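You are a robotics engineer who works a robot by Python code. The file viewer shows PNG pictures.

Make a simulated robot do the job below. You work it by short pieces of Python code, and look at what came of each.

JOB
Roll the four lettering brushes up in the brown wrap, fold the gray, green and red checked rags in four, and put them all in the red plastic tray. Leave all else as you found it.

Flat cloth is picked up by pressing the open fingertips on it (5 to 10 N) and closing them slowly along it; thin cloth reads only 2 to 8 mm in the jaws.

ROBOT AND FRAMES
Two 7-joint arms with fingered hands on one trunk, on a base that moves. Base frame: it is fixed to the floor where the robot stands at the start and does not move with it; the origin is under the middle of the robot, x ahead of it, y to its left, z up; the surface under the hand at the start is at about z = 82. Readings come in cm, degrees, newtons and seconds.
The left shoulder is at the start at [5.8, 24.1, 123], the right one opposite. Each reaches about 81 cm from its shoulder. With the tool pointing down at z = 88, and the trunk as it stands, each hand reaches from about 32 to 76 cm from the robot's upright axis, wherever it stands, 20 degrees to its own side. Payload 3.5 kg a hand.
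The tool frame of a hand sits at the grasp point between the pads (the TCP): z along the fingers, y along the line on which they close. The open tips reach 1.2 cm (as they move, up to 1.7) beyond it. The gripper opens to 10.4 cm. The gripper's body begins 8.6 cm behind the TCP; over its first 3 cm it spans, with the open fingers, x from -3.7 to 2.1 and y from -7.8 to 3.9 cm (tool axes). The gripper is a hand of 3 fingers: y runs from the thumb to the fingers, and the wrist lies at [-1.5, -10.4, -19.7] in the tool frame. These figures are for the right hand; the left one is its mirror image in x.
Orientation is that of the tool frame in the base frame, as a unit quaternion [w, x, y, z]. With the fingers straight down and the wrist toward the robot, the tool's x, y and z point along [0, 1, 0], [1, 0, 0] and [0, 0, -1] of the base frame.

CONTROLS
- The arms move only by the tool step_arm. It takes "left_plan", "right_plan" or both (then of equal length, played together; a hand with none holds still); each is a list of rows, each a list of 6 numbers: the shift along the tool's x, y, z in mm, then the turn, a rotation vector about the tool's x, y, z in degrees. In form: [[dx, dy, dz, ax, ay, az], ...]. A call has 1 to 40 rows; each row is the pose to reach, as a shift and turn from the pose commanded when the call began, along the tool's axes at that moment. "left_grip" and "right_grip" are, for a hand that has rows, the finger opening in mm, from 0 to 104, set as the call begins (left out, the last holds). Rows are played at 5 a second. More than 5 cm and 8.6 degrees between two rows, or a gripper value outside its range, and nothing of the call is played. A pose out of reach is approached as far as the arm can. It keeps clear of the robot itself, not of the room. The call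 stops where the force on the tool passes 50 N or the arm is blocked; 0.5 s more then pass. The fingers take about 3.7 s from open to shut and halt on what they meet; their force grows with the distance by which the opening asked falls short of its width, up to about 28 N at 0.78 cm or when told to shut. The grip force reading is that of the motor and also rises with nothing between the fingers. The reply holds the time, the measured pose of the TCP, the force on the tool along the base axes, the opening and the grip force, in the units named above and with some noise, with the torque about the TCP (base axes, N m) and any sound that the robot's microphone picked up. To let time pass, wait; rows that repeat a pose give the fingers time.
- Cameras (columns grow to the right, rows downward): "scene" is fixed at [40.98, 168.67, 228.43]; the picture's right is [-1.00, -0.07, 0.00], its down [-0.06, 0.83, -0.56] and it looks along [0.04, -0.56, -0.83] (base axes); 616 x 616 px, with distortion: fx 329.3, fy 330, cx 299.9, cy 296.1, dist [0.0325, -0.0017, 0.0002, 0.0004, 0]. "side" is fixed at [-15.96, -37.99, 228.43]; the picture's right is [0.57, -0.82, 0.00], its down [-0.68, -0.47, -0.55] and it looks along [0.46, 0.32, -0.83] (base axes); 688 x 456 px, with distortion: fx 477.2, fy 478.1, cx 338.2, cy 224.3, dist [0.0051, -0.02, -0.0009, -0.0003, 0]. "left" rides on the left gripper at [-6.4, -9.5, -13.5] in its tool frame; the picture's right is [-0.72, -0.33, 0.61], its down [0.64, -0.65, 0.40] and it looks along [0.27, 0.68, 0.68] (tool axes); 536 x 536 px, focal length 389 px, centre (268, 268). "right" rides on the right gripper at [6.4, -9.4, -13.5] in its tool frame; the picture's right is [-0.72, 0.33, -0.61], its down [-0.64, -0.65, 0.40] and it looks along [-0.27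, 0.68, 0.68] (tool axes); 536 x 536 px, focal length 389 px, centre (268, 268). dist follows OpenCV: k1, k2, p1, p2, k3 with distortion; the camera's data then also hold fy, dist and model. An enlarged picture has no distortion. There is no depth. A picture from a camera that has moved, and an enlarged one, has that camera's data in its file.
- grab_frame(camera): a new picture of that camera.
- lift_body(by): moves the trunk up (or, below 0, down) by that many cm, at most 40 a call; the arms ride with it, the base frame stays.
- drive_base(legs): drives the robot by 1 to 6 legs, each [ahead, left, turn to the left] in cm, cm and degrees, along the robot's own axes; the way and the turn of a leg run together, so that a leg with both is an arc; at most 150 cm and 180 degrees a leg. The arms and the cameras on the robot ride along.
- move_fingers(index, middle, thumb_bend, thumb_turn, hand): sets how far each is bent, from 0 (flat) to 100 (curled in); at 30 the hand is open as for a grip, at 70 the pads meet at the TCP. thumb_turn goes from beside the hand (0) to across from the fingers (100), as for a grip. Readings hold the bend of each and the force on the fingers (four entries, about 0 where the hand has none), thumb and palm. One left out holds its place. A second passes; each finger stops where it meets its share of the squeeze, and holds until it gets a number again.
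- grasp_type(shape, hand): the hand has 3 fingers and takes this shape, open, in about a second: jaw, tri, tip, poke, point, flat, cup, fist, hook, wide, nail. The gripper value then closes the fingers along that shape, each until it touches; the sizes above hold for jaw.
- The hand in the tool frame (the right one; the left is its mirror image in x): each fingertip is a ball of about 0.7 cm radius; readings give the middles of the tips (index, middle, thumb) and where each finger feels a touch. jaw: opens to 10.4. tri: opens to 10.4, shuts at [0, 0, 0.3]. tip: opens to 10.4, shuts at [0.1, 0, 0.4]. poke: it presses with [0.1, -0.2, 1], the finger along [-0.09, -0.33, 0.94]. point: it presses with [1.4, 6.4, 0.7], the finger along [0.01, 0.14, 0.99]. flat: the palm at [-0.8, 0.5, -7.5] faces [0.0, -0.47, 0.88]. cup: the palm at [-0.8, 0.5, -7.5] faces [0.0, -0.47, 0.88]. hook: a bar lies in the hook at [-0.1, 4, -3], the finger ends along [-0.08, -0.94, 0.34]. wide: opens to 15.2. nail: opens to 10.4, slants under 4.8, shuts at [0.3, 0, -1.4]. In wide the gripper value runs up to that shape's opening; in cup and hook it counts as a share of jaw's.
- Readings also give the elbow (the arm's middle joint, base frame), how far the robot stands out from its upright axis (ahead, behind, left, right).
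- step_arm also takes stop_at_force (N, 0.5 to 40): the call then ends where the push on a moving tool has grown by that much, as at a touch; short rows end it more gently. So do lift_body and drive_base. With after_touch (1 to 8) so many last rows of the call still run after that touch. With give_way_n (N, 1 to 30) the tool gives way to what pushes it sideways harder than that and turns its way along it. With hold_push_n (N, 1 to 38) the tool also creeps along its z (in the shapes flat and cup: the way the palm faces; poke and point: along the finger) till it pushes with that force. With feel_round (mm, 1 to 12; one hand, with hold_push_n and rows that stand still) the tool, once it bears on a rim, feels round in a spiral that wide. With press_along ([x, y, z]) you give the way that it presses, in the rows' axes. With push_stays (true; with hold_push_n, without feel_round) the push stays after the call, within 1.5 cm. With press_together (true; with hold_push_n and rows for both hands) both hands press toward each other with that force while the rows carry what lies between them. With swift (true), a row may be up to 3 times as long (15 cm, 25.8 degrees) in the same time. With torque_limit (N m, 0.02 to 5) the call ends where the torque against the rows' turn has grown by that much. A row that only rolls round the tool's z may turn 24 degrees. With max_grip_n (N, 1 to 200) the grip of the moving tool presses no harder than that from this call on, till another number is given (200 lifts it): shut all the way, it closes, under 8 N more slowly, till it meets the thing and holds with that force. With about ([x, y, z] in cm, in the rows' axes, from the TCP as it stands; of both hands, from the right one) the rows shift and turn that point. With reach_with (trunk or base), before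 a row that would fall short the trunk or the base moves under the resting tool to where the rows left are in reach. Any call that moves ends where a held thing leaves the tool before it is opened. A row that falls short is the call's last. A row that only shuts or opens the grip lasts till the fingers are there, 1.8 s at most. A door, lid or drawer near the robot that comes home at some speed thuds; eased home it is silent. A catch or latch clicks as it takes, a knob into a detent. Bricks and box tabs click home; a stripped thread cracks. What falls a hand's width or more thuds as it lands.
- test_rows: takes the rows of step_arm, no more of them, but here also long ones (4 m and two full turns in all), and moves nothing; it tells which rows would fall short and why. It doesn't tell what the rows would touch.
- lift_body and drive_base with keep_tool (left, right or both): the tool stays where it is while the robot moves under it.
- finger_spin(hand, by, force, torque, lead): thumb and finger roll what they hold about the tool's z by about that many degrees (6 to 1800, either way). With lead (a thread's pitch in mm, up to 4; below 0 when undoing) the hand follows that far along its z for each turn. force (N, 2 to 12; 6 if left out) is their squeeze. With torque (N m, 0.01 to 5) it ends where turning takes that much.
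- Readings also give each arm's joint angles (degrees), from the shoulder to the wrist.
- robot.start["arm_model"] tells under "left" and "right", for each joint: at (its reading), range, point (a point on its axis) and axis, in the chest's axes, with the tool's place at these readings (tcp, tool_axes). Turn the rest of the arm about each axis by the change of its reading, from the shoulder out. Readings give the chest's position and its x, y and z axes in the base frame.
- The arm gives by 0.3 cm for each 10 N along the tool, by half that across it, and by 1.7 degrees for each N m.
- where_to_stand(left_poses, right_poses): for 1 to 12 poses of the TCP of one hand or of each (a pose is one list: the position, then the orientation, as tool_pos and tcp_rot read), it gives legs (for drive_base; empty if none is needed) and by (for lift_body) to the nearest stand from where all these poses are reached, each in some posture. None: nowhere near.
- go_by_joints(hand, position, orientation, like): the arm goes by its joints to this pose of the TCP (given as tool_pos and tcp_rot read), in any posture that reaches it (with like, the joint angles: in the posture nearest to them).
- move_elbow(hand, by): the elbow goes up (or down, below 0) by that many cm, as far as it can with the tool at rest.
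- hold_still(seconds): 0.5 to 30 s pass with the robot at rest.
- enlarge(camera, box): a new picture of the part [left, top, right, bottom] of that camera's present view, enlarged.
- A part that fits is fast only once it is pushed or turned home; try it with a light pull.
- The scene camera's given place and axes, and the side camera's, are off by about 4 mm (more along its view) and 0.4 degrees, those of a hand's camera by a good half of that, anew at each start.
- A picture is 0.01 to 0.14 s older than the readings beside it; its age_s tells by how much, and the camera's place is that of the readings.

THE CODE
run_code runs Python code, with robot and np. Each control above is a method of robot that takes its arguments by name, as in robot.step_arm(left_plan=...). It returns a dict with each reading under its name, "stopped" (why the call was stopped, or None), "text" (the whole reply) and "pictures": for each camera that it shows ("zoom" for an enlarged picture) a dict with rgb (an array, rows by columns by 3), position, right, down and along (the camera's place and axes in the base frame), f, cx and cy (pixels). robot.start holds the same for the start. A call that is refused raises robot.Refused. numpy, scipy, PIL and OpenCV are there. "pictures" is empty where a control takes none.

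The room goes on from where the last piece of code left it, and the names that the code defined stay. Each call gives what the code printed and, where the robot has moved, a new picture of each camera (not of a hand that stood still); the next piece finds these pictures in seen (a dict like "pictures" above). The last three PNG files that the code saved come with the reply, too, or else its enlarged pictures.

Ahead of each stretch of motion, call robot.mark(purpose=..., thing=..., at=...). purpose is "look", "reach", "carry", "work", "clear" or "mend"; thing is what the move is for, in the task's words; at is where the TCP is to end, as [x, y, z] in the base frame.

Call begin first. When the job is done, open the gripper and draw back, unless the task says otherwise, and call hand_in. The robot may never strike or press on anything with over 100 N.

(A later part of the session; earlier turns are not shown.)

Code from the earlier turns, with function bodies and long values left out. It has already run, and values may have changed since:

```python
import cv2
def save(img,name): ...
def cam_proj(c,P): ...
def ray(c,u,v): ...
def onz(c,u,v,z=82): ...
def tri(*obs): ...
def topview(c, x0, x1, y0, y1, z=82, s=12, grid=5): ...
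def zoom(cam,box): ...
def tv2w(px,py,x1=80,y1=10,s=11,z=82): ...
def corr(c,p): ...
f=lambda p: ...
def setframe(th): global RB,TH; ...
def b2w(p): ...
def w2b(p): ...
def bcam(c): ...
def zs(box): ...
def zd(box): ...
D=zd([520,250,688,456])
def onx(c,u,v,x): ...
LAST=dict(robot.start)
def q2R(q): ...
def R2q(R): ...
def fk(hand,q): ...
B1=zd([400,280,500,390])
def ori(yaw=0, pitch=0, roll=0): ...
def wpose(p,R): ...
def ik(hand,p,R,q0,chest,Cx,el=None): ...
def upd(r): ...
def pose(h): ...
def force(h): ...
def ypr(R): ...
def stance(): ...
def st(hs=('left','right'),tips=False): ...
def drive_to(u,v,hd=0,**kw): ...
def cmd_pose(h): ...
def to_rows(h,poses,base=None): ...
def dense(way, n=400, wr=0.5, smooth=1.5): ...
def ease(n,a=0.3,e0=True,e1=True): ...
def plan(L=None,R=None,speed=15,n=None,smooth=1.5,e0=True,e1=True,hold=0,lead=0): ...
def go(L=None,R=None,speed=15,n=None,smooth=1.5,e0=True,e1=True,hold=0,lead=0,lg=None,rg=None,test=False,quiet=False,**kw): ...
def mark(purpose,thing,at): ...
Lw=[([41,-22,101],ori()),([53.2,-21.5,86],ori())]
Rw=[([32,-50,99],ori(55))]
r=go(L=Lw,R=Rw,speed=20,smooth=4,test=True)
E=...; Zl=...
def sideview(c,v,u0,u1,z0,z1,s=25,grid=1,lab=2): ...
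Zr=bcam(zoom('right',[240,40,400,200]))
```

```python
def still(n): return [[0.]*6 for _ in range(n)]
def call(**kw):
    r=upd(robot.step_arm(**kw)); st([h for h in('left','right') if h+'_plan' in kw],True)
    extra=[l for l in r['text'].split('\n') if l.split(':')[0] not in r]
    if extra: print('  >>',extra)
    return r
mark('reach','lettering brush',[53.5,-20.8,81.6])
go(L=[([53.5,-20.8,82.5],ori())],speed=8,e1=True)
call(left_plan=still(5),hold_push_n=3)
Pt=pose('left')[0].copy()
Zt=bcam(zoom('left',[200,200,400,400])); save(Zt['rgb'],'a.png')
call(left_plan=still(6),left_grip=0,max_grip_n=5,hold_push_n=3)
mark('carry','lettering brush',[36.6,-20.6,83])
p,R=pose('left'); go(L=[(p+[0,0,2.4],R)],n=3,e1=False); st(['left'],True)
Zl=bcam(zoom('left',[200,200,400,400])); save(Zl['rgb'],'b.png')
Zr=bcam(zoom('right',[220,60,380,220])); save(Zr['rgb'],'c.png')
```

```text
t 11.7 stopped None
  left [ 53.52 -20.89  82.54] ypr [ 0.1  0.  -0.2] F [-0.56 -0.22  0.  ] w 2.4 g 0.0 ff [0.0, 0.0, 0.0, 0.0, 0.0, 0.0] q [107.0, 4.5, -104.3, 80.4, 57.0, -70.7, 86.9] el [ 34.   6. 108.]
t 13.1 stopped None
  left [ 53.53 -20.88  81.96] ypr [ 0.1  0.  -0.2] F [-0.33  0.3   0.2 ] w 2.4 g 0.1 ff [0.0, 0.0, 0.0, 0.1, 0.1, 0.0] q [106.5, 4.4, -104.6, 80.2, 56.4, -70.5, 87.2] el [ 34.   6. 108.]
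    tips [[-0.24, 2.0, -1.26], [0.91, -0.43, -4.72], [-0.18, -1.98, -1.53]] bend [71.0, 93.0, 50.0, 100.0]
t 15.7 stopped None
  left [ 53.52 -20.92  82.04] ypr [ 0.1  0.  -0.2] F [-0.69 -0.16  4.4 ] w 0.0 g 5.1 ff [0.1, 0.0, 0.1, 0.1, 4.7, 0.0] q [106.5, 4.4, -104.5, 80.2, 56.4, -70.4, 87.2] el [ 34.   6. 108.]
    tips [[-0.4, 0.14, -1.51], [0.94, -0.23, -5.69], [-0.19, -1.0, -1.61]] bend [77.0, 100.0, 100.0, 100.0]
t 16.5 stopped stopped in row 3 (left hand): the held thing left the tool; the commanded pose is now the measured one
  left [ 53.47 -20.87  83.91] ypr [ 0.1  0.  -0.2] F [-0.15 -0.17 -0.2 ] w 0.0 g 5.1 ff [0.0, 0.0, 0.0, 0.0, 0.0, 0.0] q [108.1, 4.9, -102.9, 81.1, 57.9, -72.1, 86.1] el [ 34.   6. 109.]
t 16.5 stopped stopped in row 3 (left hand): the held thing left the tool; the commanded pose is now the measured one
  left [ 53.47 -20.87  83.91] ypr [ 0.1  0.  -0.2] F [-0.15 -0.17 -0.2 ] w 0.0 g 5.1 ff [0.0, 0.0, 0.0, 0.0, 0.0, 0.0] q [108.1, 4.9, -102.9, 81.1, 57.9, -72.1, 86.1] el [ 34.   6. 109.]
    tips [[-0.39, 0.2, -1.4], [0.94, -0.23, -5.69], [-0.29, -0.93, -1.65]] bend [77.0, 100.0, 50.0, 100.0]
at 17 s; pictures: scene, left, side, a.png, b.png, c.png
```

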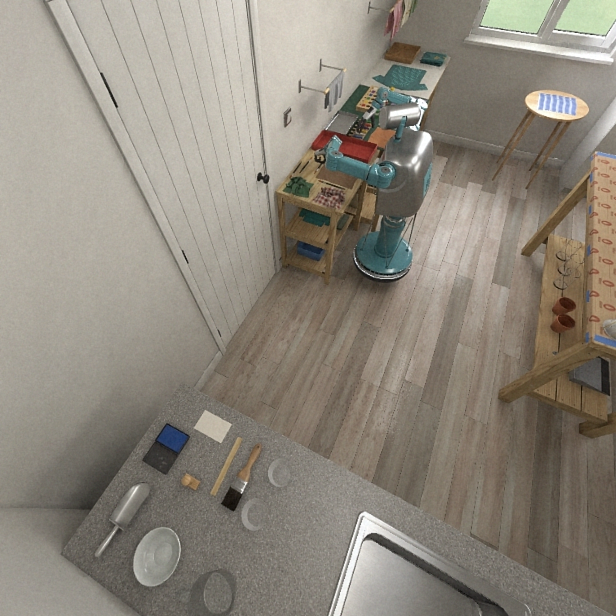

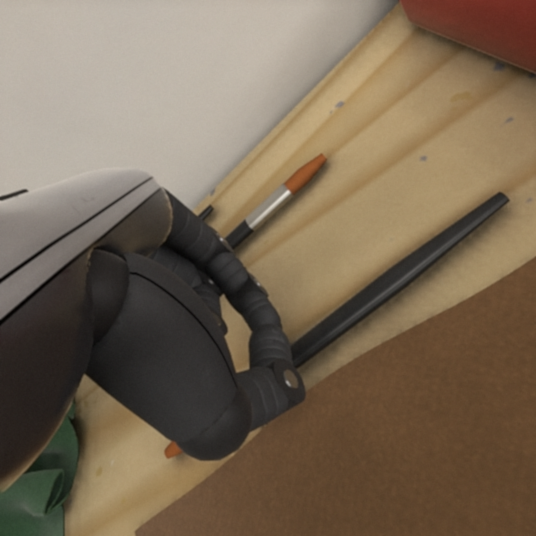

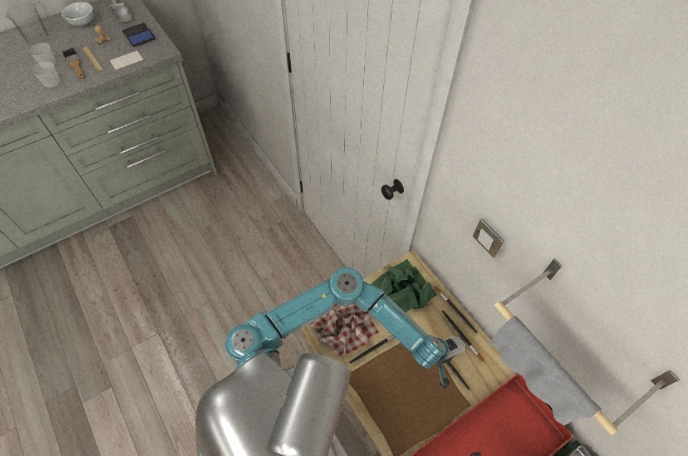

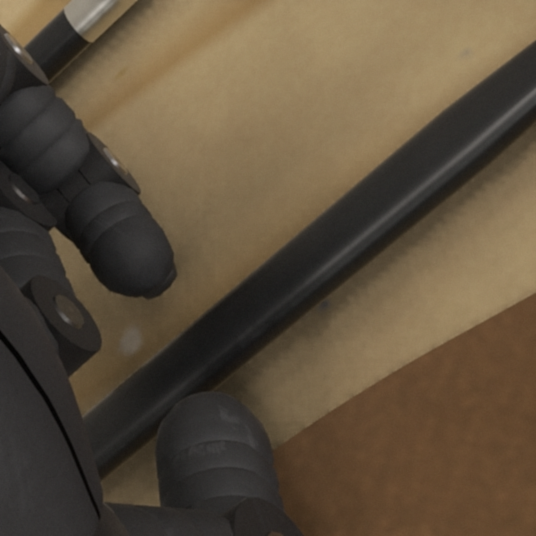

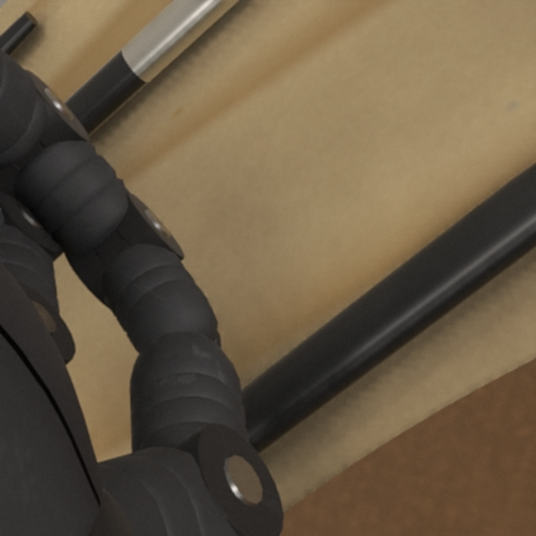

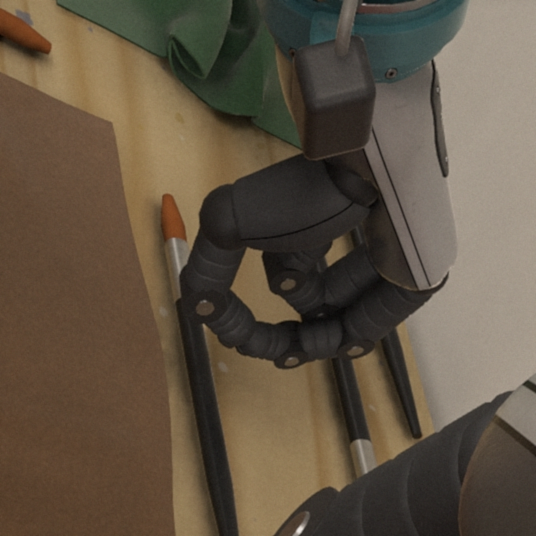

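```python
Lc=bcam(seen['left'])
for z in (82.2,82.4,82.6,82.8): print(z,onz(Lc,503,196,z),onz(Zl,400,300,z),onz(Zl,300,385,z),'| before',onz(Zt,400,170,z),onz(Zt,200,345,z))
```

```text
82.2 [ 53.62 -31.73  82.2 ] [ 53.78 -23.81  82.2 ] [ 53.67 -21.45  82.2 ] | before [ 54.48 -25.39  82.2 ] [ 54.32 -20.9   82.2 ]
82.4 [ 53.49 -31.67  82.4 ] [ 53.66 -23.85  82.4 ] [ 53.55 -21.52  82.4 ] | before [ 54.32 -25.42  82.4 ] [ 54.16 -20.99  82.4 ]
82.6 [ 53.37 -31.61  82.6 ] [ 53.53 -23.9   82.6 ] [ 53.42 -21.6   82.6 ] | before [ 54.17 -25.45  82.6 ] [ 54.01 -21.09  82.6 ]
82.8 [ 53.24 -31.55  82.8 ] [ 53.4  -23.94  82.8 ] [ 53.3  -21.68  82.8 ] | before [ 54.01 -25.48  82.8 ] [ 53.86 -21.18  82.8 ]
at 17 s; pictures: none, as the robot has not moved
```

```python
mark('mend','lettering brush',[53.45,-20.8,81.3])
go(L=[([53.45,-20.8,80.8],ori())],n=8,lead=2,lg=25,stop_at_force=3); st(['left'],True)
Zt=bcam(zoom('left',[200,220,400,420])); save(Zt['rgb'],'a.png')
Zr=bcam(zoom('right',[240,110,360,230])); save(Zr['rgb'],'c.png')
```

```text
t 19.6 stopped stopped in row 10 (left hand): the force on the tool changed by as much as was asked; the commanded pose now lies on the row's line, as far along as the tool got
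  left [ 53.39 -20.83  81.39] ypr [ 0.1  0.  -0.2] F [0.32 0.02 1.  ] w 2.5 g 0.1 ff [0.0, 0.0, 0.0, 0.1, 0.1, 0.0] q [105.2, 4.6, -104.0, 80.4, 55.1, -70.8, 87.3] el [ 34.   6. 107.]
t 19.6 stopped stopped in row 10 (left hand): the force on the tool changed by as much as was asked; the commanded pose now lies on the row's line, as far along as the tool got
  left [ 53.39 -20.83  81.39] ypr [ 0.1  0.  -0.2] F [0.32 0.02 1.  ] w 2.5 g 0.1 ff [0.0, 0.0, 0.0, 0.1, 0.1, 0.0] q [105.2, 4.6, -104.0, 80.4, 55.1, -70.8, 87.3] el [ 34.   6. 107.]
    tips [[-0.21, 2.02, -1.37], [0.97, -0.34, -4.69], [-0.19, -2.0, -1.5]] bend [71.0, 93.0, 50.0, 100.0]
at 20 s; pictures: scene, left, side, a.png, c.png
```

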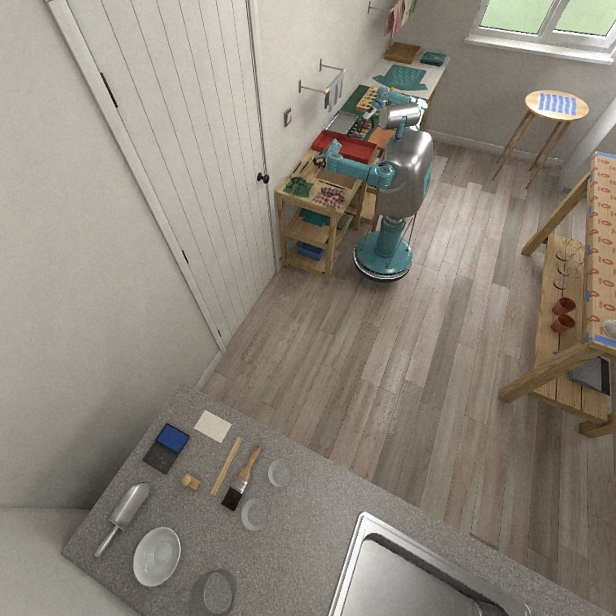

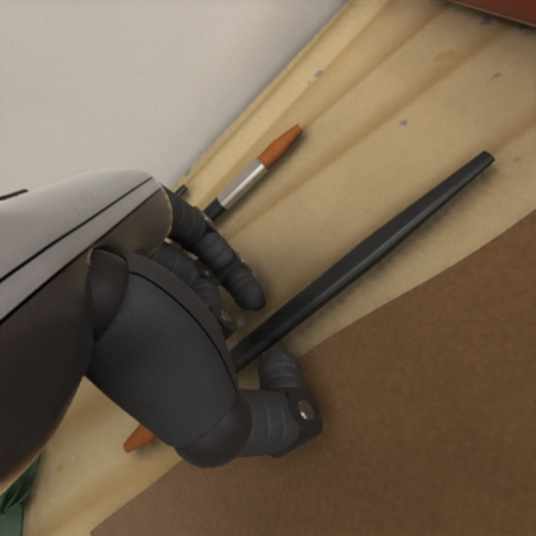

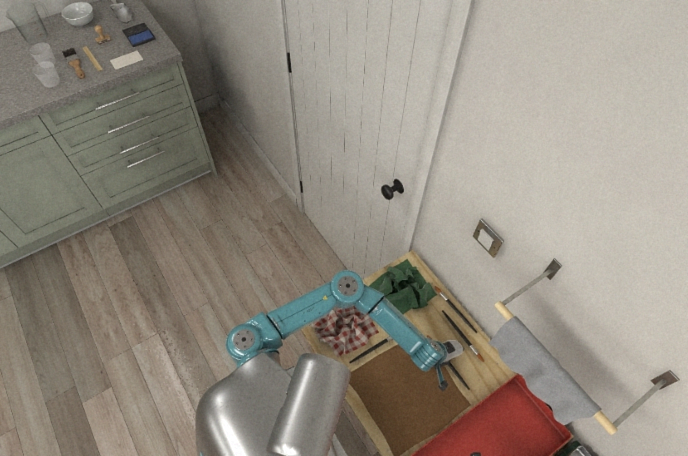

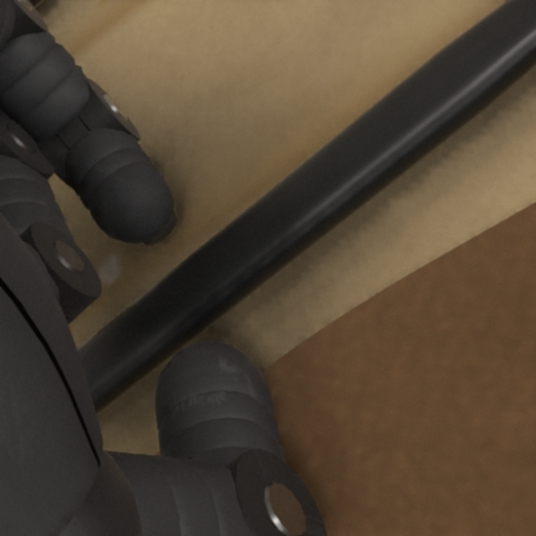

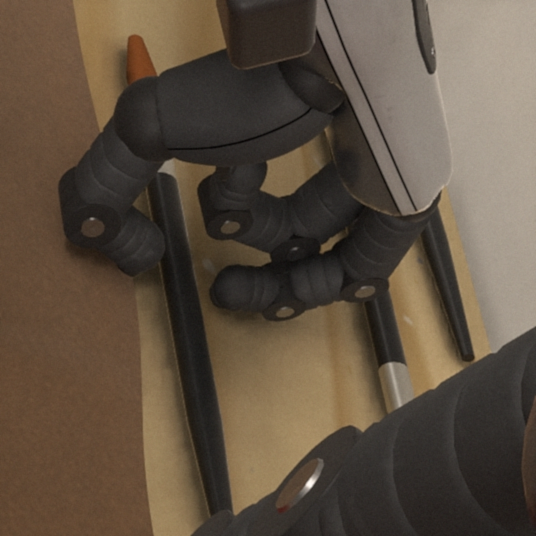

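```python
call(left_plan=still(5),left_grip=0,max_grip_n=5,hold_push_n=3)
if LAST['left_width']>0.5:
    mark('carry','lettering brush',[36.6,-20.6,83])
    p,R=pose('left'); go(L=[(p+[0,0,2.6],R)],n=3,e1=False); st(['left'],True)
Zl=bcam(zoom('left',[200,200,400,400])); save(Zl['rgb'],'b.png')
Zr=bcam(zoom('right',[220,60,380,220])); save(Zr['rgb'],'c.png')
```

```text
t 22.2 stopped None
  left [ 53.4  -20.81  81.38] ypr [ 0.1  0.  -0.2] F [-0.52  0.23  2.9 ] w 0.58 g 5.0 ff [5.3, 0.0, 0.0, 0.1, 5.8, 0.0] q [105.1, 4.7, -103.9, 80.4, 55.0, -70.8, 87.2] el [ 34.   6. 107.]
    tips [[-0.43, 0.78, -1.25], [0.9, -0.32, -5.63], [-0.3, -1.33, -1.51]] bend [75.0, 100.0, 50.0, 100.0]
t 23.3 stopped None
  left [ 53.47 -20.85  83.86] ypr [ 0.1  0.  -0.2] F [-0.35  0.08 -0.1 ] w 0.51 g 4.9 ff [4.3, 0.1, 0.0, 0.0, 4.2, 0.1] q [107.2, 5.1, -101.8, 81.1, 57.1, -72.8, 85.6] el [ 34.   7. 109.]
t 23.3 stopped None
  left [ 53.47 -20.85  83.86] ypr [ 0.1  0.  -0.2] F [-0.35  0.08 -0.1 ] w 0.51 g 4.9 ff [4.3, 0.1, 0.0, 0.0, 4.2, 0.1] q [107.2, 5.1, -101.8, 81.1, 57.1, -72.8, 85.6] el [ 34.   7. 109.]
    tips [[-0.43, 0.78, -1.25], [0.9, -0.32, -5.63], [-0.3, -1.33, -1.51]] bend [75.0, 100.0, 50.0, 100.0]
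at 23 s; pictures: scene, left, side, b.png, c.png
```

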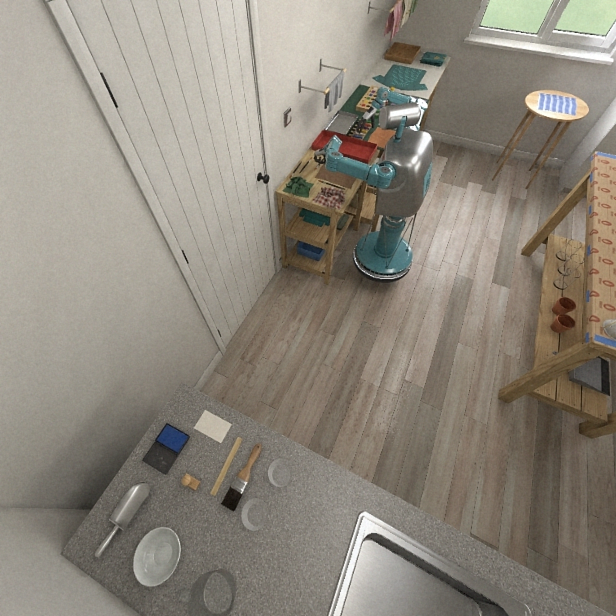

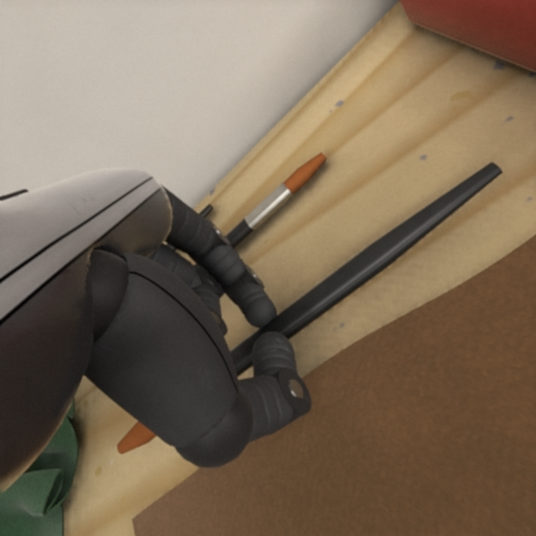

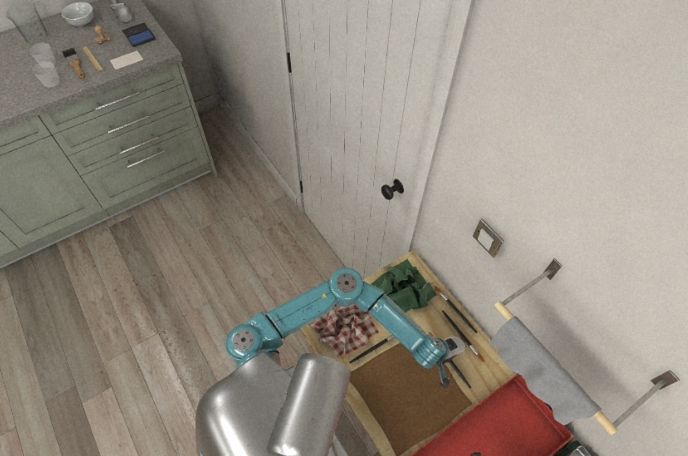

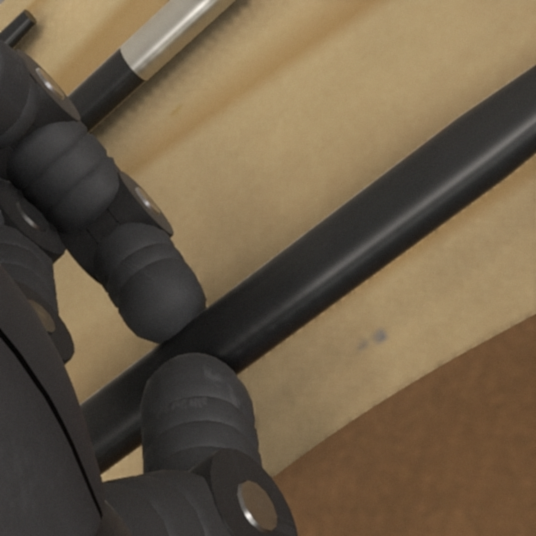

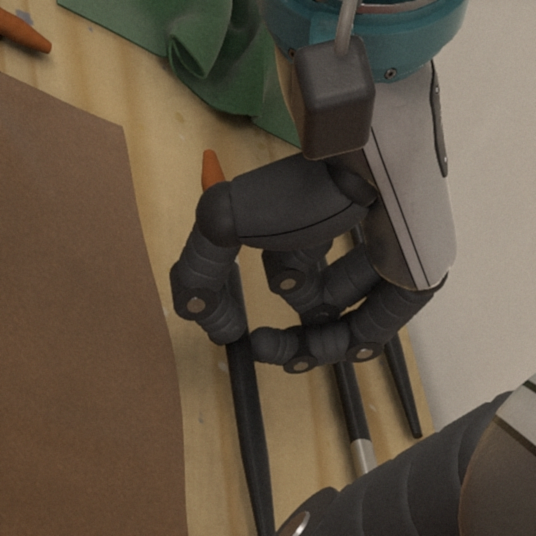

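```python
Lc=bcam(seen['left']); Rc=bcam(zoom('right',[0,0,400,400])); save(Rc['rgb'],'a.png')
Sd=zd([330,310,490,456]); save(topview(Sd,18,58,-40,0,s=20,grid=2),'b.png')
print('tip',tri((Lc,119,449),(Zr,209,151)))
for z in (84.8,85,85.2): print(z,onz(Lc,497,167,z),onz(Lc,119,449,z))
```

```text
tip (array([54.61, -9.4 , 84.19]), [0.06, 0.06])
84.8 [ 53.03 -31.59  84.8 ] [ 54.13 -10.29  84.8 ]
85 [ 52.89 -31.52  85.  ] [ 53.97 -10.56  85.  ]
85.2 [ 52.75 -31.45  85.2 ] [ 53.81 -10.83  85.2 ]
at 23 s; pictures: a.png, b.png
```

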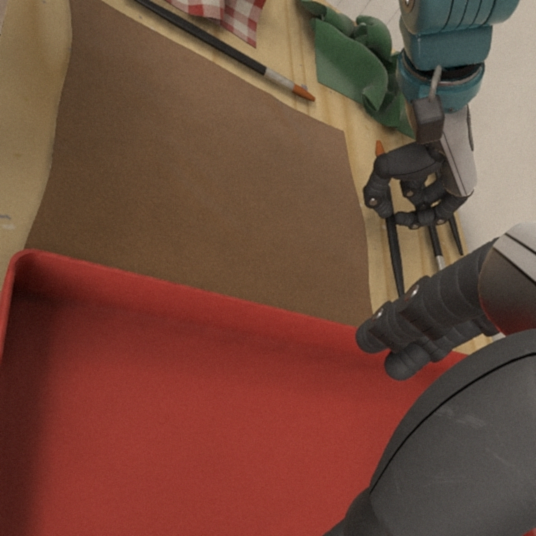

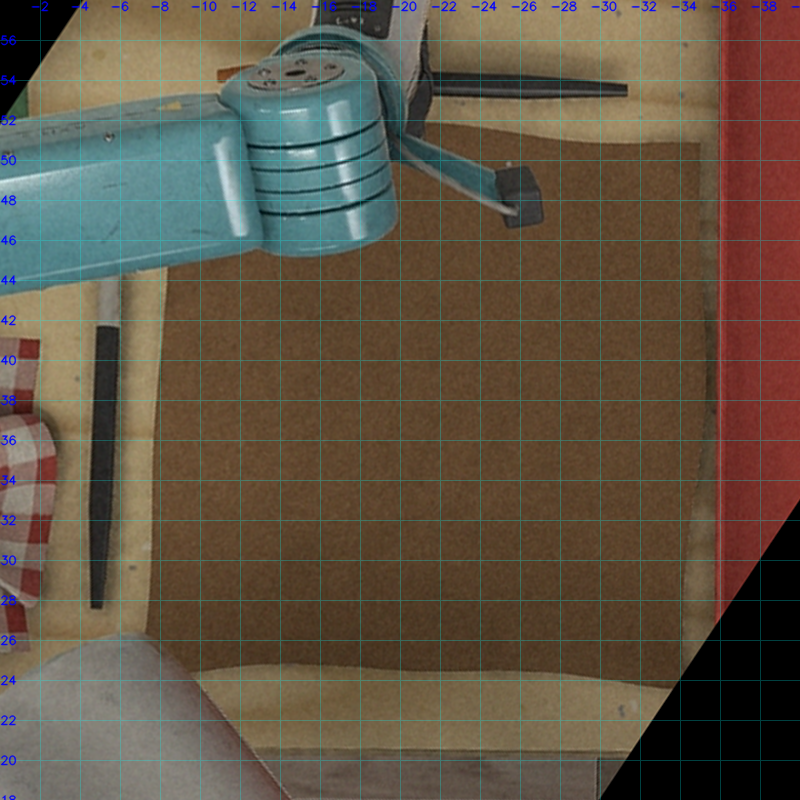

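```python
mark('carry','lettering brush',[37.5,-21,81.95])
go(L=[([50,-20.9,85],ori()),([39,-21,85],ori(0.5)),([37.5,-21,81.95],ori(0.5))],speed=14)
call(left_plan=still(2),left_grip=20)
mark('reach','lettering brush',[38.3,-5.3,85])
Lw=[([37.5,-20.8,86],ori(0)),([38.3,-5.3,87],ori(-85)),([38.3,-5.3,84.5],ori(-92))]
r=go(L=Lw,speed=18,test=True)
if 'every row' in r['text']: go(L=Lw,speed=18,lg=25)
Zl=bcam(zoom('left',[150,120,536,506])); save(Zl['rgb'],'a.png')
Sd=zd([330,310,490,456]); save(topview(Sd,18,58,-40,4,z=82.6,s=20,grid=2),'b.png')
```

```text
t 25.5 stopped None
  left [ 37.47 -20.99  81.99] ypr [0.5 0.2 0.1] F [ 0.04 -0.09  0.4 ] w 0.51 g 4.8 ff [4.3, 0.0, 0.1, 0.1, 4.2, 0.1] q [107.2, 5.4, -104.4, 114.8, 52.2, -90.9, 114.8] el [ 34.   7. 109.]
t 26.8 stopped None
  left [ 37.51 -20.97  82.  ] ypr [0.6 0.1 0.2] F [0.08 0.35 0.7 ] w 1.92 g 0.0 ff [0.0, 0.0, 0.0, 0.0, 0.1, 0.0] q [107.2, 5.4, -104.4, 114.7, 52.3, -90.9, 114.7] el [ 34.   7. 109.]
    tips [[-0.33, 1.75, -1.25], [0.77, -0.35, -4.9], [-0.22, -1.77, -1.5]] bend [72.0, 93.0, 50.0, 100.0]
19 rows: every row is in reach
left fingertips at the last pose, as now bent (base frame): [[32.7, -20.4, 85.8], [34.6, -18.9, 89.3], [34.1, -17.2, 86.0]]
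t 30.9 stopped None
  left [38.26 -5.26 84.49] ypr [-92.    0.2  -0.4] F [-0.34 -0.24  0.6 ] w 2.56 g 0.1 ff [0.0, 0.1, 0.0, 0.1, 0.1, 0.1] q [108.1, 50.3, -101.9, 112.0, 112.4, -50.0, -40.0] el [ 25.  28. 109.]
at 31 s; pictures: scene, left, side, a.png, b.png
```

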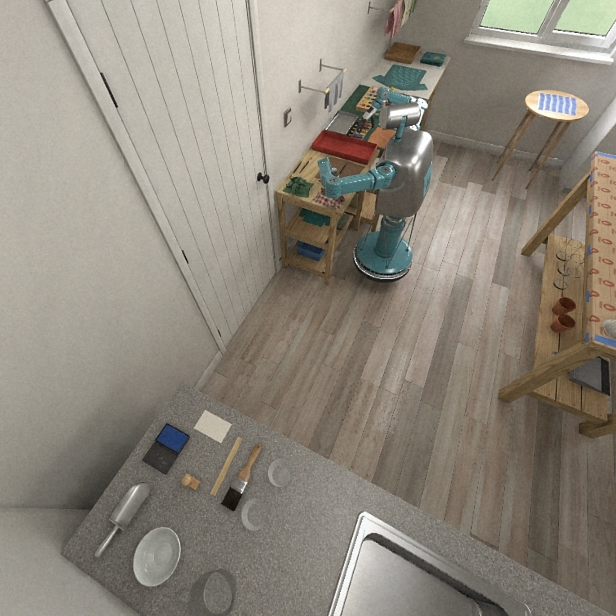

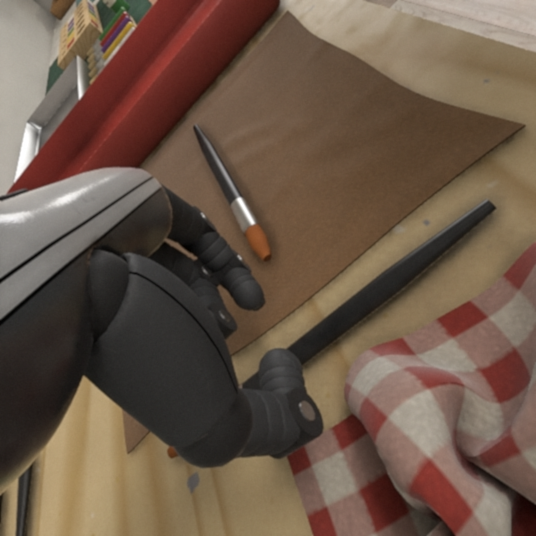

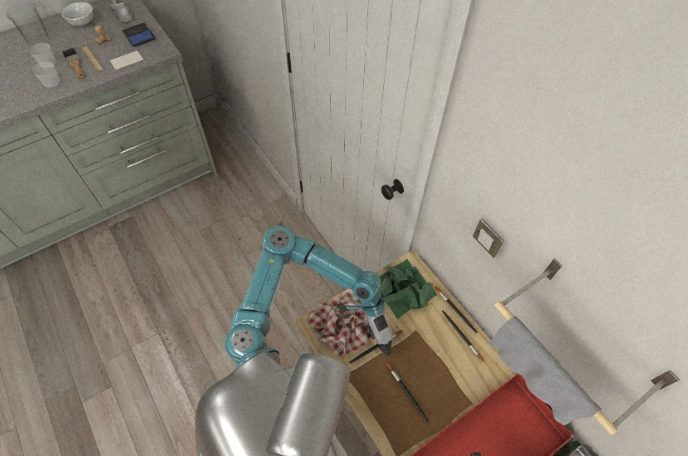

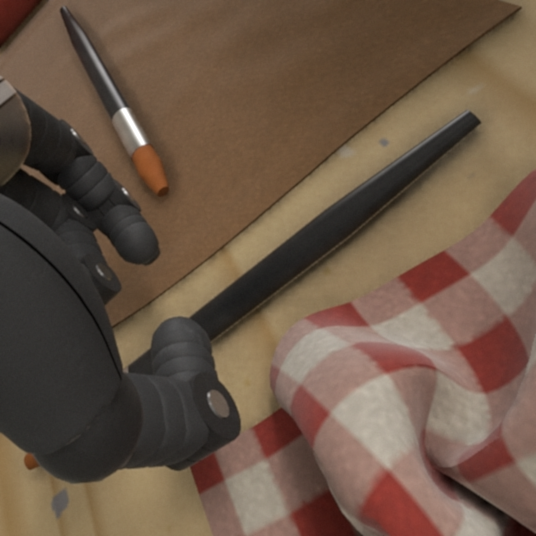

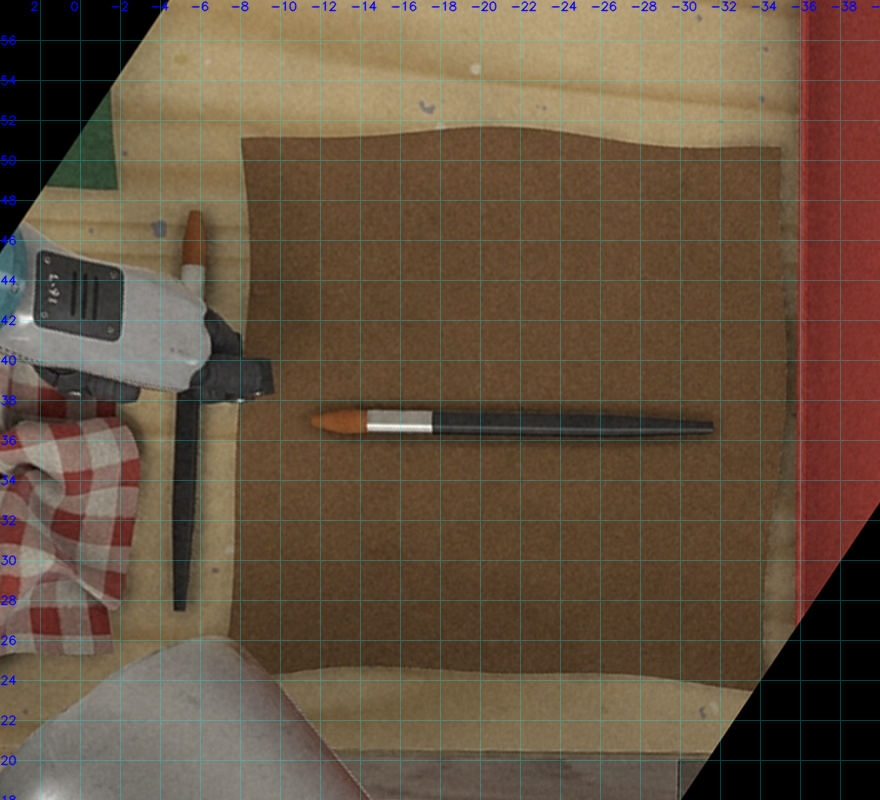

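```python
Lc=bcam(seen['left'])
print(onz(Lc,491,205,82.6),onz(Zl,270,272,82.6),onz(Zl,205,325,82.6))
a=onz(Lc,491,205,82.6);b=onz(Zl,205,325,82.6); vD=b[1]+(38.8-b[0])*(b[1]-a[1])/(b[0]-a[0]); print(vD)
vD=np.clip(0.6*vD+0.4*-5.4,-5.8,-5.1)
mark('reach','lettering brush',[38.8,vD,81.4])
go(L=[([38.8,vD,83],ori(-92,1)),([38.8,vD,80.9],ori(-92,1))],n=7,lg=22,stop_at_force=3); st(['left'],True)
Zl=bcam(zoom('left',[200,220,400,420])); save(Zl['rgb'],'a.png')
```

```text
[27.82 -5.12 82.6 ] [35.6  -5.54 82.6 ] [38.6  -5.57 82.6 ]
-5.5790016815406105
t 33.2 stopped stopped in row 7 (left hand): the force on the tool changed by as much as was asked; the commanded pose now lies on the row's line, as far along as the tool got
  left [38.89 -5.54 81.31] ypr [-92.    0.6   0.4] F [0.04 0.45 1.9 ] w 2.18 g 0.0 ff [1.7, 0.0, 0.0, 0.0, 0.0, 0.1] q [105.6, 49.0, -104.5, 110.2, 110.5, -45.9, -42.2] el [ 26.  28. 107.]
t 33.2 stopped stopped in row 7 (left hand): the force on the tool changed by as much as was asked; the commanded pose now lies on the row's line, as far along as the tool got
  left [38.89 -5.54 81.31] ypr [-92.    0.6   0.4] F [0.04 0.45 1.9 ] w 2.18 g 0.0 ff [1.7, 0.0, 0.0, 0.0, 0.0, 0.1] q [105.6, 49.0, -104.5, 110.2, 110.5, -45.9, -42.2] el [ 26.  28. 107.]
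    tips [[-0.33, 1.79, -1.4], [0.92, -0.41, -4.75], [-0.28, -1.94, -1.58]] bend [72.0, 93.0, 50.0, 100.0]
at 33 s; pictures: scene, left, side, a.png
```

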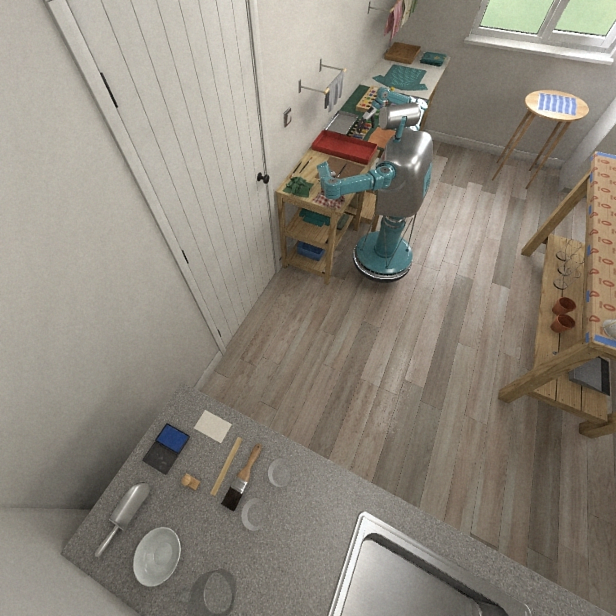

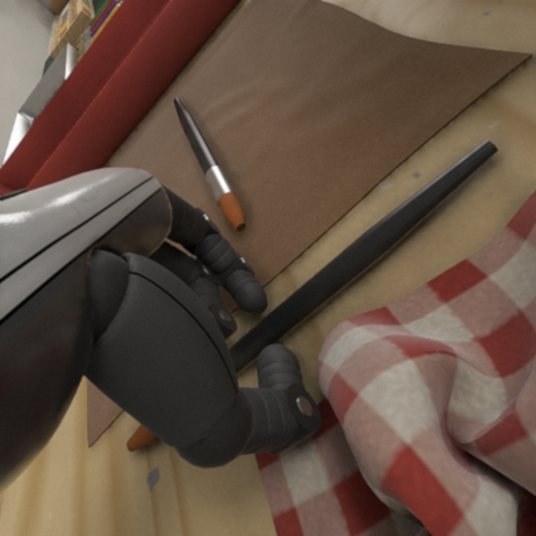

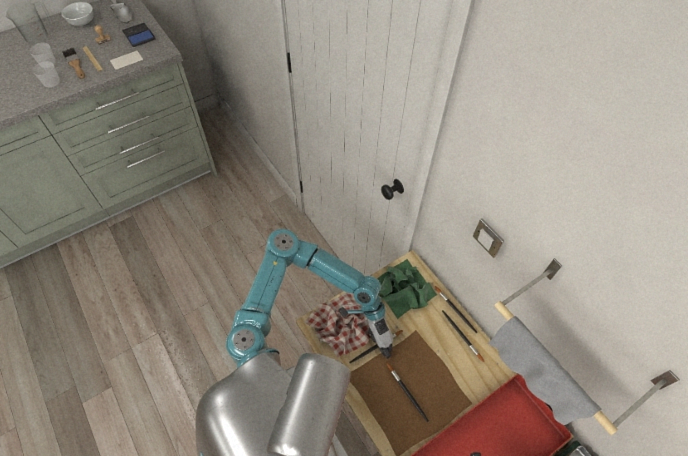

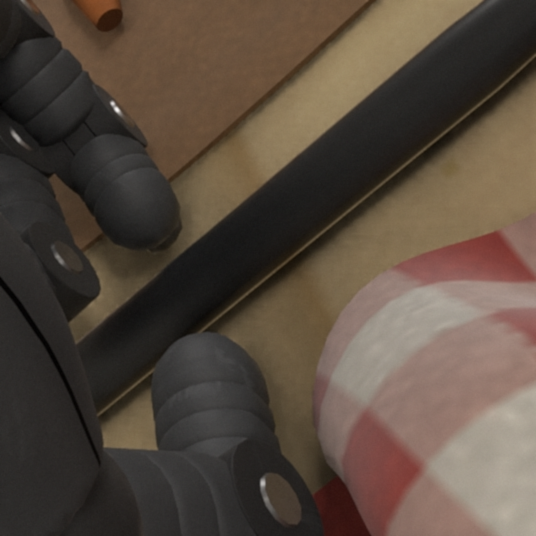

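```python
call(left_plan=still(4),left_grip=0,max_grip_n=5,hold_push_n=3)
if LAST['left_width']>0.4:
    mark('carry','lettering brush',[35.9,-20.4,83])
    p,R=pose('left'); r=go(L=[(p+[0,0,5],R),([37.5,-11,87.5],ori(-60)),([35.9,-20.4,86],ori(-5)),([35.9,-20.4,84.3],ori(-2))],speed=14); st(['left'],True)
Rc=bcam(zoom('right',[0,0,300,300])); save(Rc['rgb'],'a.png')
Sd=zd([330,310,490,456]); save(topview(Sd,18,58,-40,4,z=82.6,s=20,grid=2),'b.png')
```

```text
t 35.2 stopped None
  left [38.83 -5.51 81.27] ypr [-92.    0.5   0.3] F [ 0.43 -0.26  3.5 ] w 0.74 g 4.6 ff [5.7, 0.0, 0.1, 0.0, 4.7, 0.0] q [105.6, 49.1, -104.5, 110.3, 110.5, -45.9, -42.2] el [ 25.  28. 107.]
    tips [[-0.45, 0.91, -1.43], [0.95, -0.33, -5.56], [-0.23, -1.38, -1.52]] bend [75.0, 99.0, 50.0, 100.0]
t 40.6 stopped None
  left [ 35.98 -20.43  84.26] ypr [-2.1  0.2 -0.4] F [ 0.28 -0.43  0.3 ] w 0.58 g 5.6 ff [4.0, 0.0, 0.0, 0.1, 4.0, 0.0] q [111.9, 7.0, -103.6, 120.2, 55.8, -90.1, 115.5] el [ 33.   7. 111.]
t 40.6 stopped None
  left [ 35.98 -20.43  84.26] ypr [-2.1  0.2 -0.4] F [ 0.28 -0.43  0.3 ] w 0.58 g 5.6 ff [4.0, 0.0, 0.0, 0.1, 4.0, 0.0] q [111.9, 7.0, -103.6, 120.2, 55.8, -90.1, 115.5] el [ 33.   7. 111.]
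    tips [[-0.45, 0.91, -1.43], [0.86, -0.3, -5.72], [-0.35, -1.27, -1.47]] bend [75.0, 100.0, 50.0, 100.0]
at 41 s; pictures: scene, left, side, a.png, b.png
```

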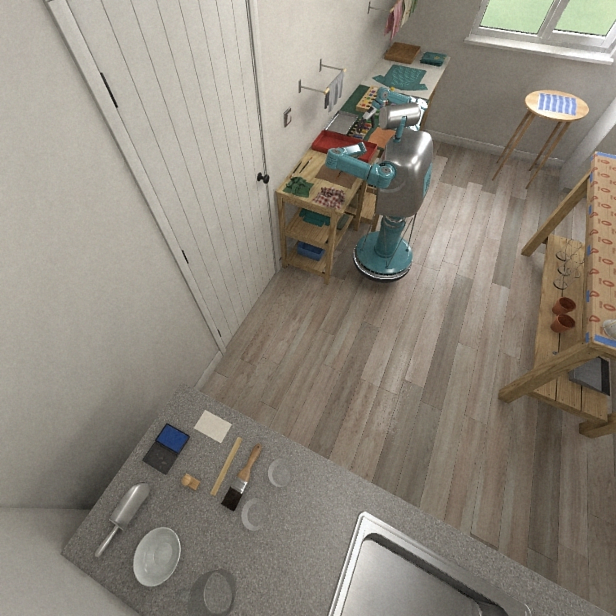

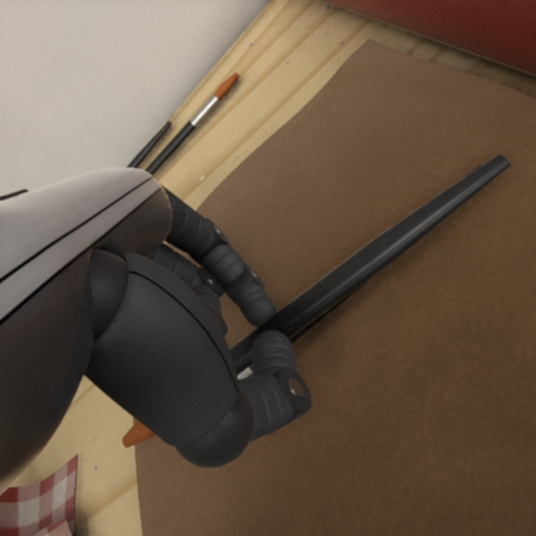

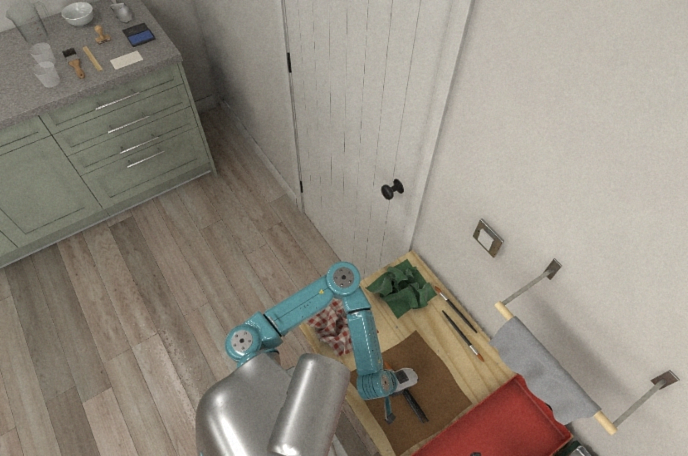

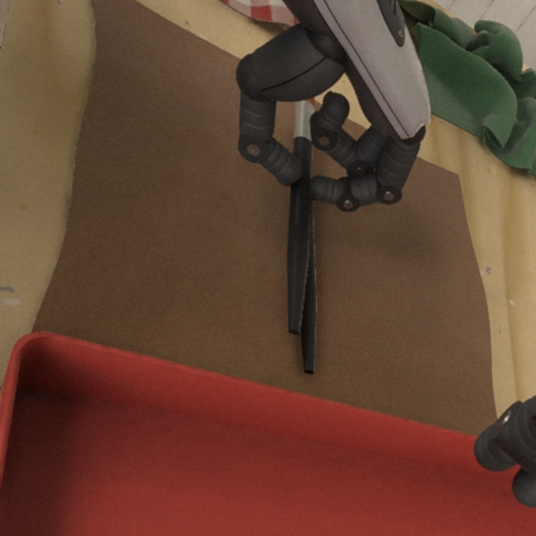

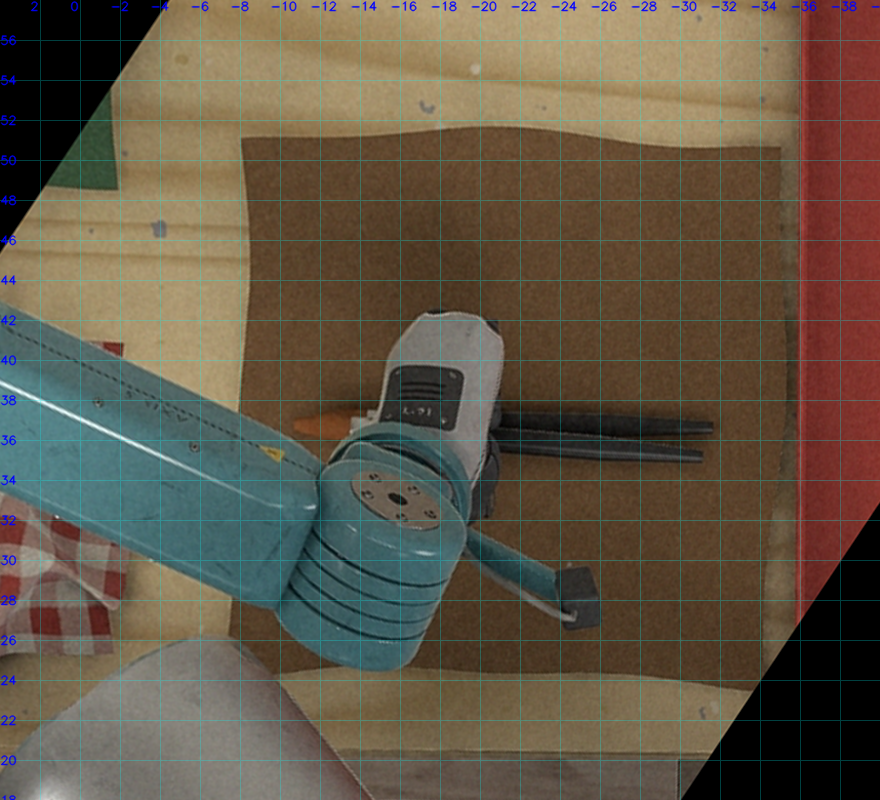

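```python
go(L=[([36.05,-20.6,83.05],ori(1.2))],speed=6)
call(left_plan=still(2),left_grip=16)
mark('reach','lettering brush',[50,-18,89])
go(L=[([36.2,-20.6,87],ori(0)),([50,-18,89],ori(0,3))],speed=18)
r=upd(robot.grasp_type(shape='jaw',hand='left'))
Rc=bcam(zoom('right',[0,0,300,300])); save(Rc['rgb'],'a.png')
Lc=bcam(zoom('left',[200,150,536,486])); save(Lc['rgb'],'b.png')
```

```text
t 41.5 stopped None
  left [ 35.99 -20.55  83.03] ypr [ 1.3 -0.1  0.1] F [-0.26  0.11  0.4 ] w 0.58 g 5.0 ff [4.1, 0.1, 0.0, 0.1, 4.3, 0.0] q [110.2, 5.1, -104.5, 118.2, 55.5, -91.9, 118.5] el [ 34.   7. 110.]
t 43.0 stopped None
  left [ 35.99 -20.57  83.05] ypr [ 1.3 -0.1  0.1] F [-0.26  0.11  0.5 ] w 1.6 g 0.0 ff [0.1, 0.1, 0.0, 0.0, 0.0, 0.1] q [110.2, 5.1, -104.4, 118.2, 55.5, -91.9, 118.5] el [ 34.   7. 110.]
    tips [[-0.21, 1.58, -1.45], [0.93, -0.47, -4.87], [-0.29, -1.64, -1.54]] bend [73.0, 94.0, 50.0, 100.0]
t 44.9 stopped None
  left [ 50.03 -17.98  88.96] ypr [-0.2  2.6  0.3] F [-0.34 -0.24  0.1 ] w 1.6 g 0.1 ff [0.1, 0.0, 0.1, 0.0, 0.0, 0.1] q [115.2, 12.7, -101.4, 97.9, 59.0, -78.4, 91.7] el [ 33.  11. 113.]
at 46 s; pictures: scene, left, side, a.png, b.png
```

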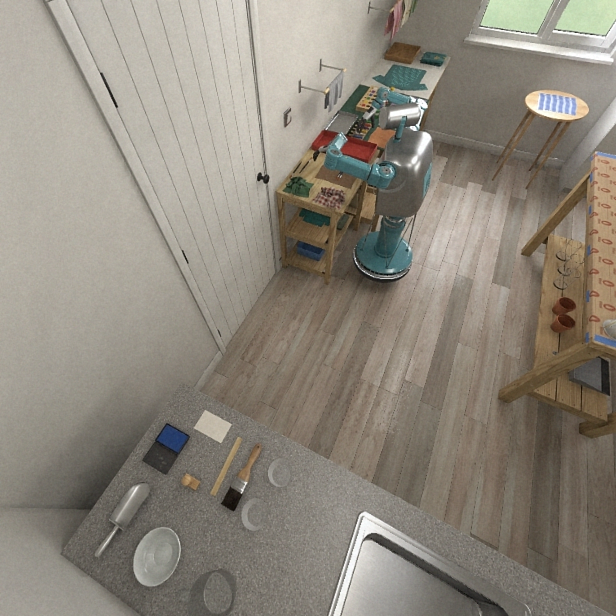

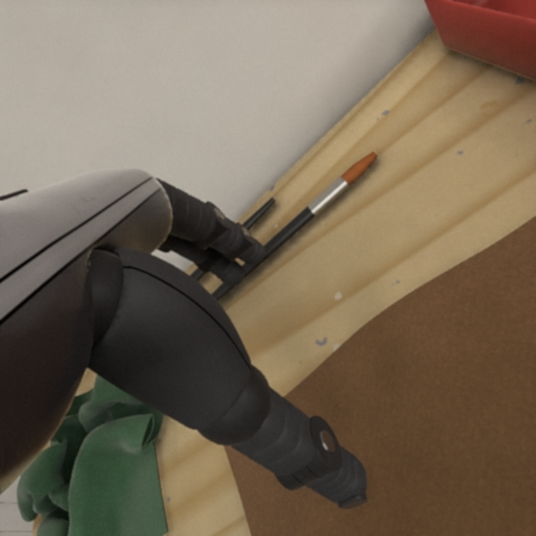

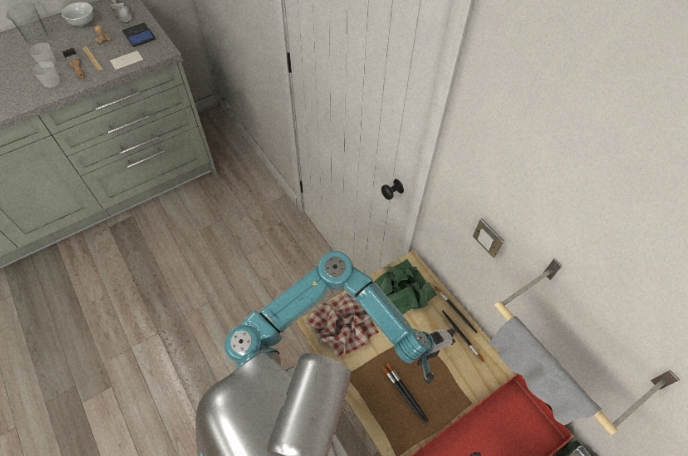

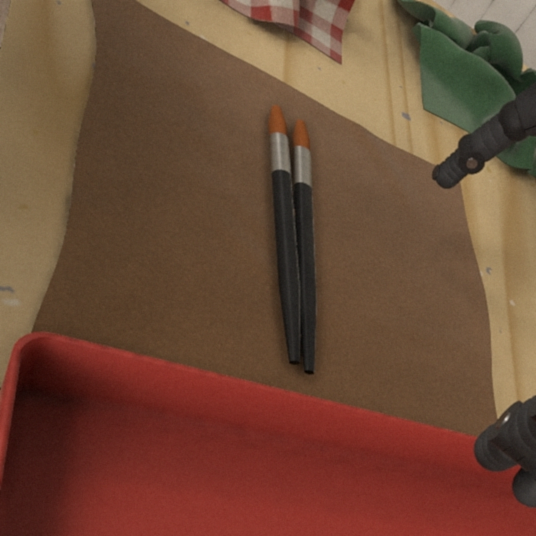

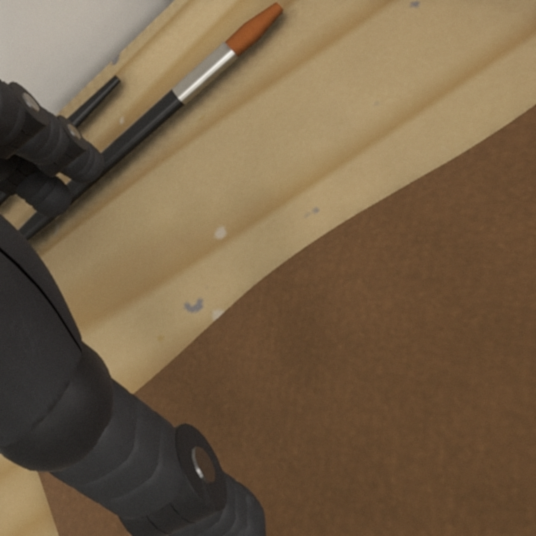

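```python
print(onz(Lc,279,7,82.6),onz(Lc,178,96,82.6),onz(Lc,116,79,82.6))
mark('reach','lettering brush',[62.8,-18.2,83.2])
go(L=[([60,-18.2,87],ori(-0.6,0)),([62.8,-18.2,85],ori(-0.6,0))],n=14,lg=22); st(['left'],True)
Zr=bcam(zoom('right',[270,90,400,220])); save(sideview(Zr,-18.2,50,74,80,104),'a.png')
Zl=bcam(zoom('left',[200,150,536,486])); save(Zl['rgb'],'b.png')
E=zs([290,135,345,190]); save(sideview(E,-18.2,50,74,80,104),'c.png')
```

```text
[ 62.92 -27.65  82.6 ] [ 63.1 -21.6  82.6] [ 67.71 -19.42  82.6 ]
t 49.2 stopped None
  left [ 62.83 -18.2   85.04] ypr [-0.5  0.3 -0.1] F [-0.28 -0.11  0.2 ] w 2.34 g 0.0 ff [0.1, 0.0, 0.0, 0.0, 0.1, 0.0] q [105.7, 0.2, -100.1, 53.2, 64.2, -62.2, 63.0] el [ 33.   4. 108.]
t 49.2 stopped None
  left [ 62.83 -18.2   85.04] ypr [-0.5  0.3 -0.1] F [-0.28 -0.11  0.2 ] w 2.34 g 0.0 ff [0.1, 0.0, 0.0, 0.0, 0.1, 0.0] q [105.7, 0.2, -100.1, 53.2, 64.2, -62.2, 63.0] el [ 33.   4. 108.]
    tips [[-0.6, 1.84, 0.36], [1.06, 1.75, 0.41], [0.05, -1.89, 0.25]] bend [62.0, 62.0, 61.0, 100.0]
at 49 s; pictures: scene, left, side, a.png, b.png, c.png
```

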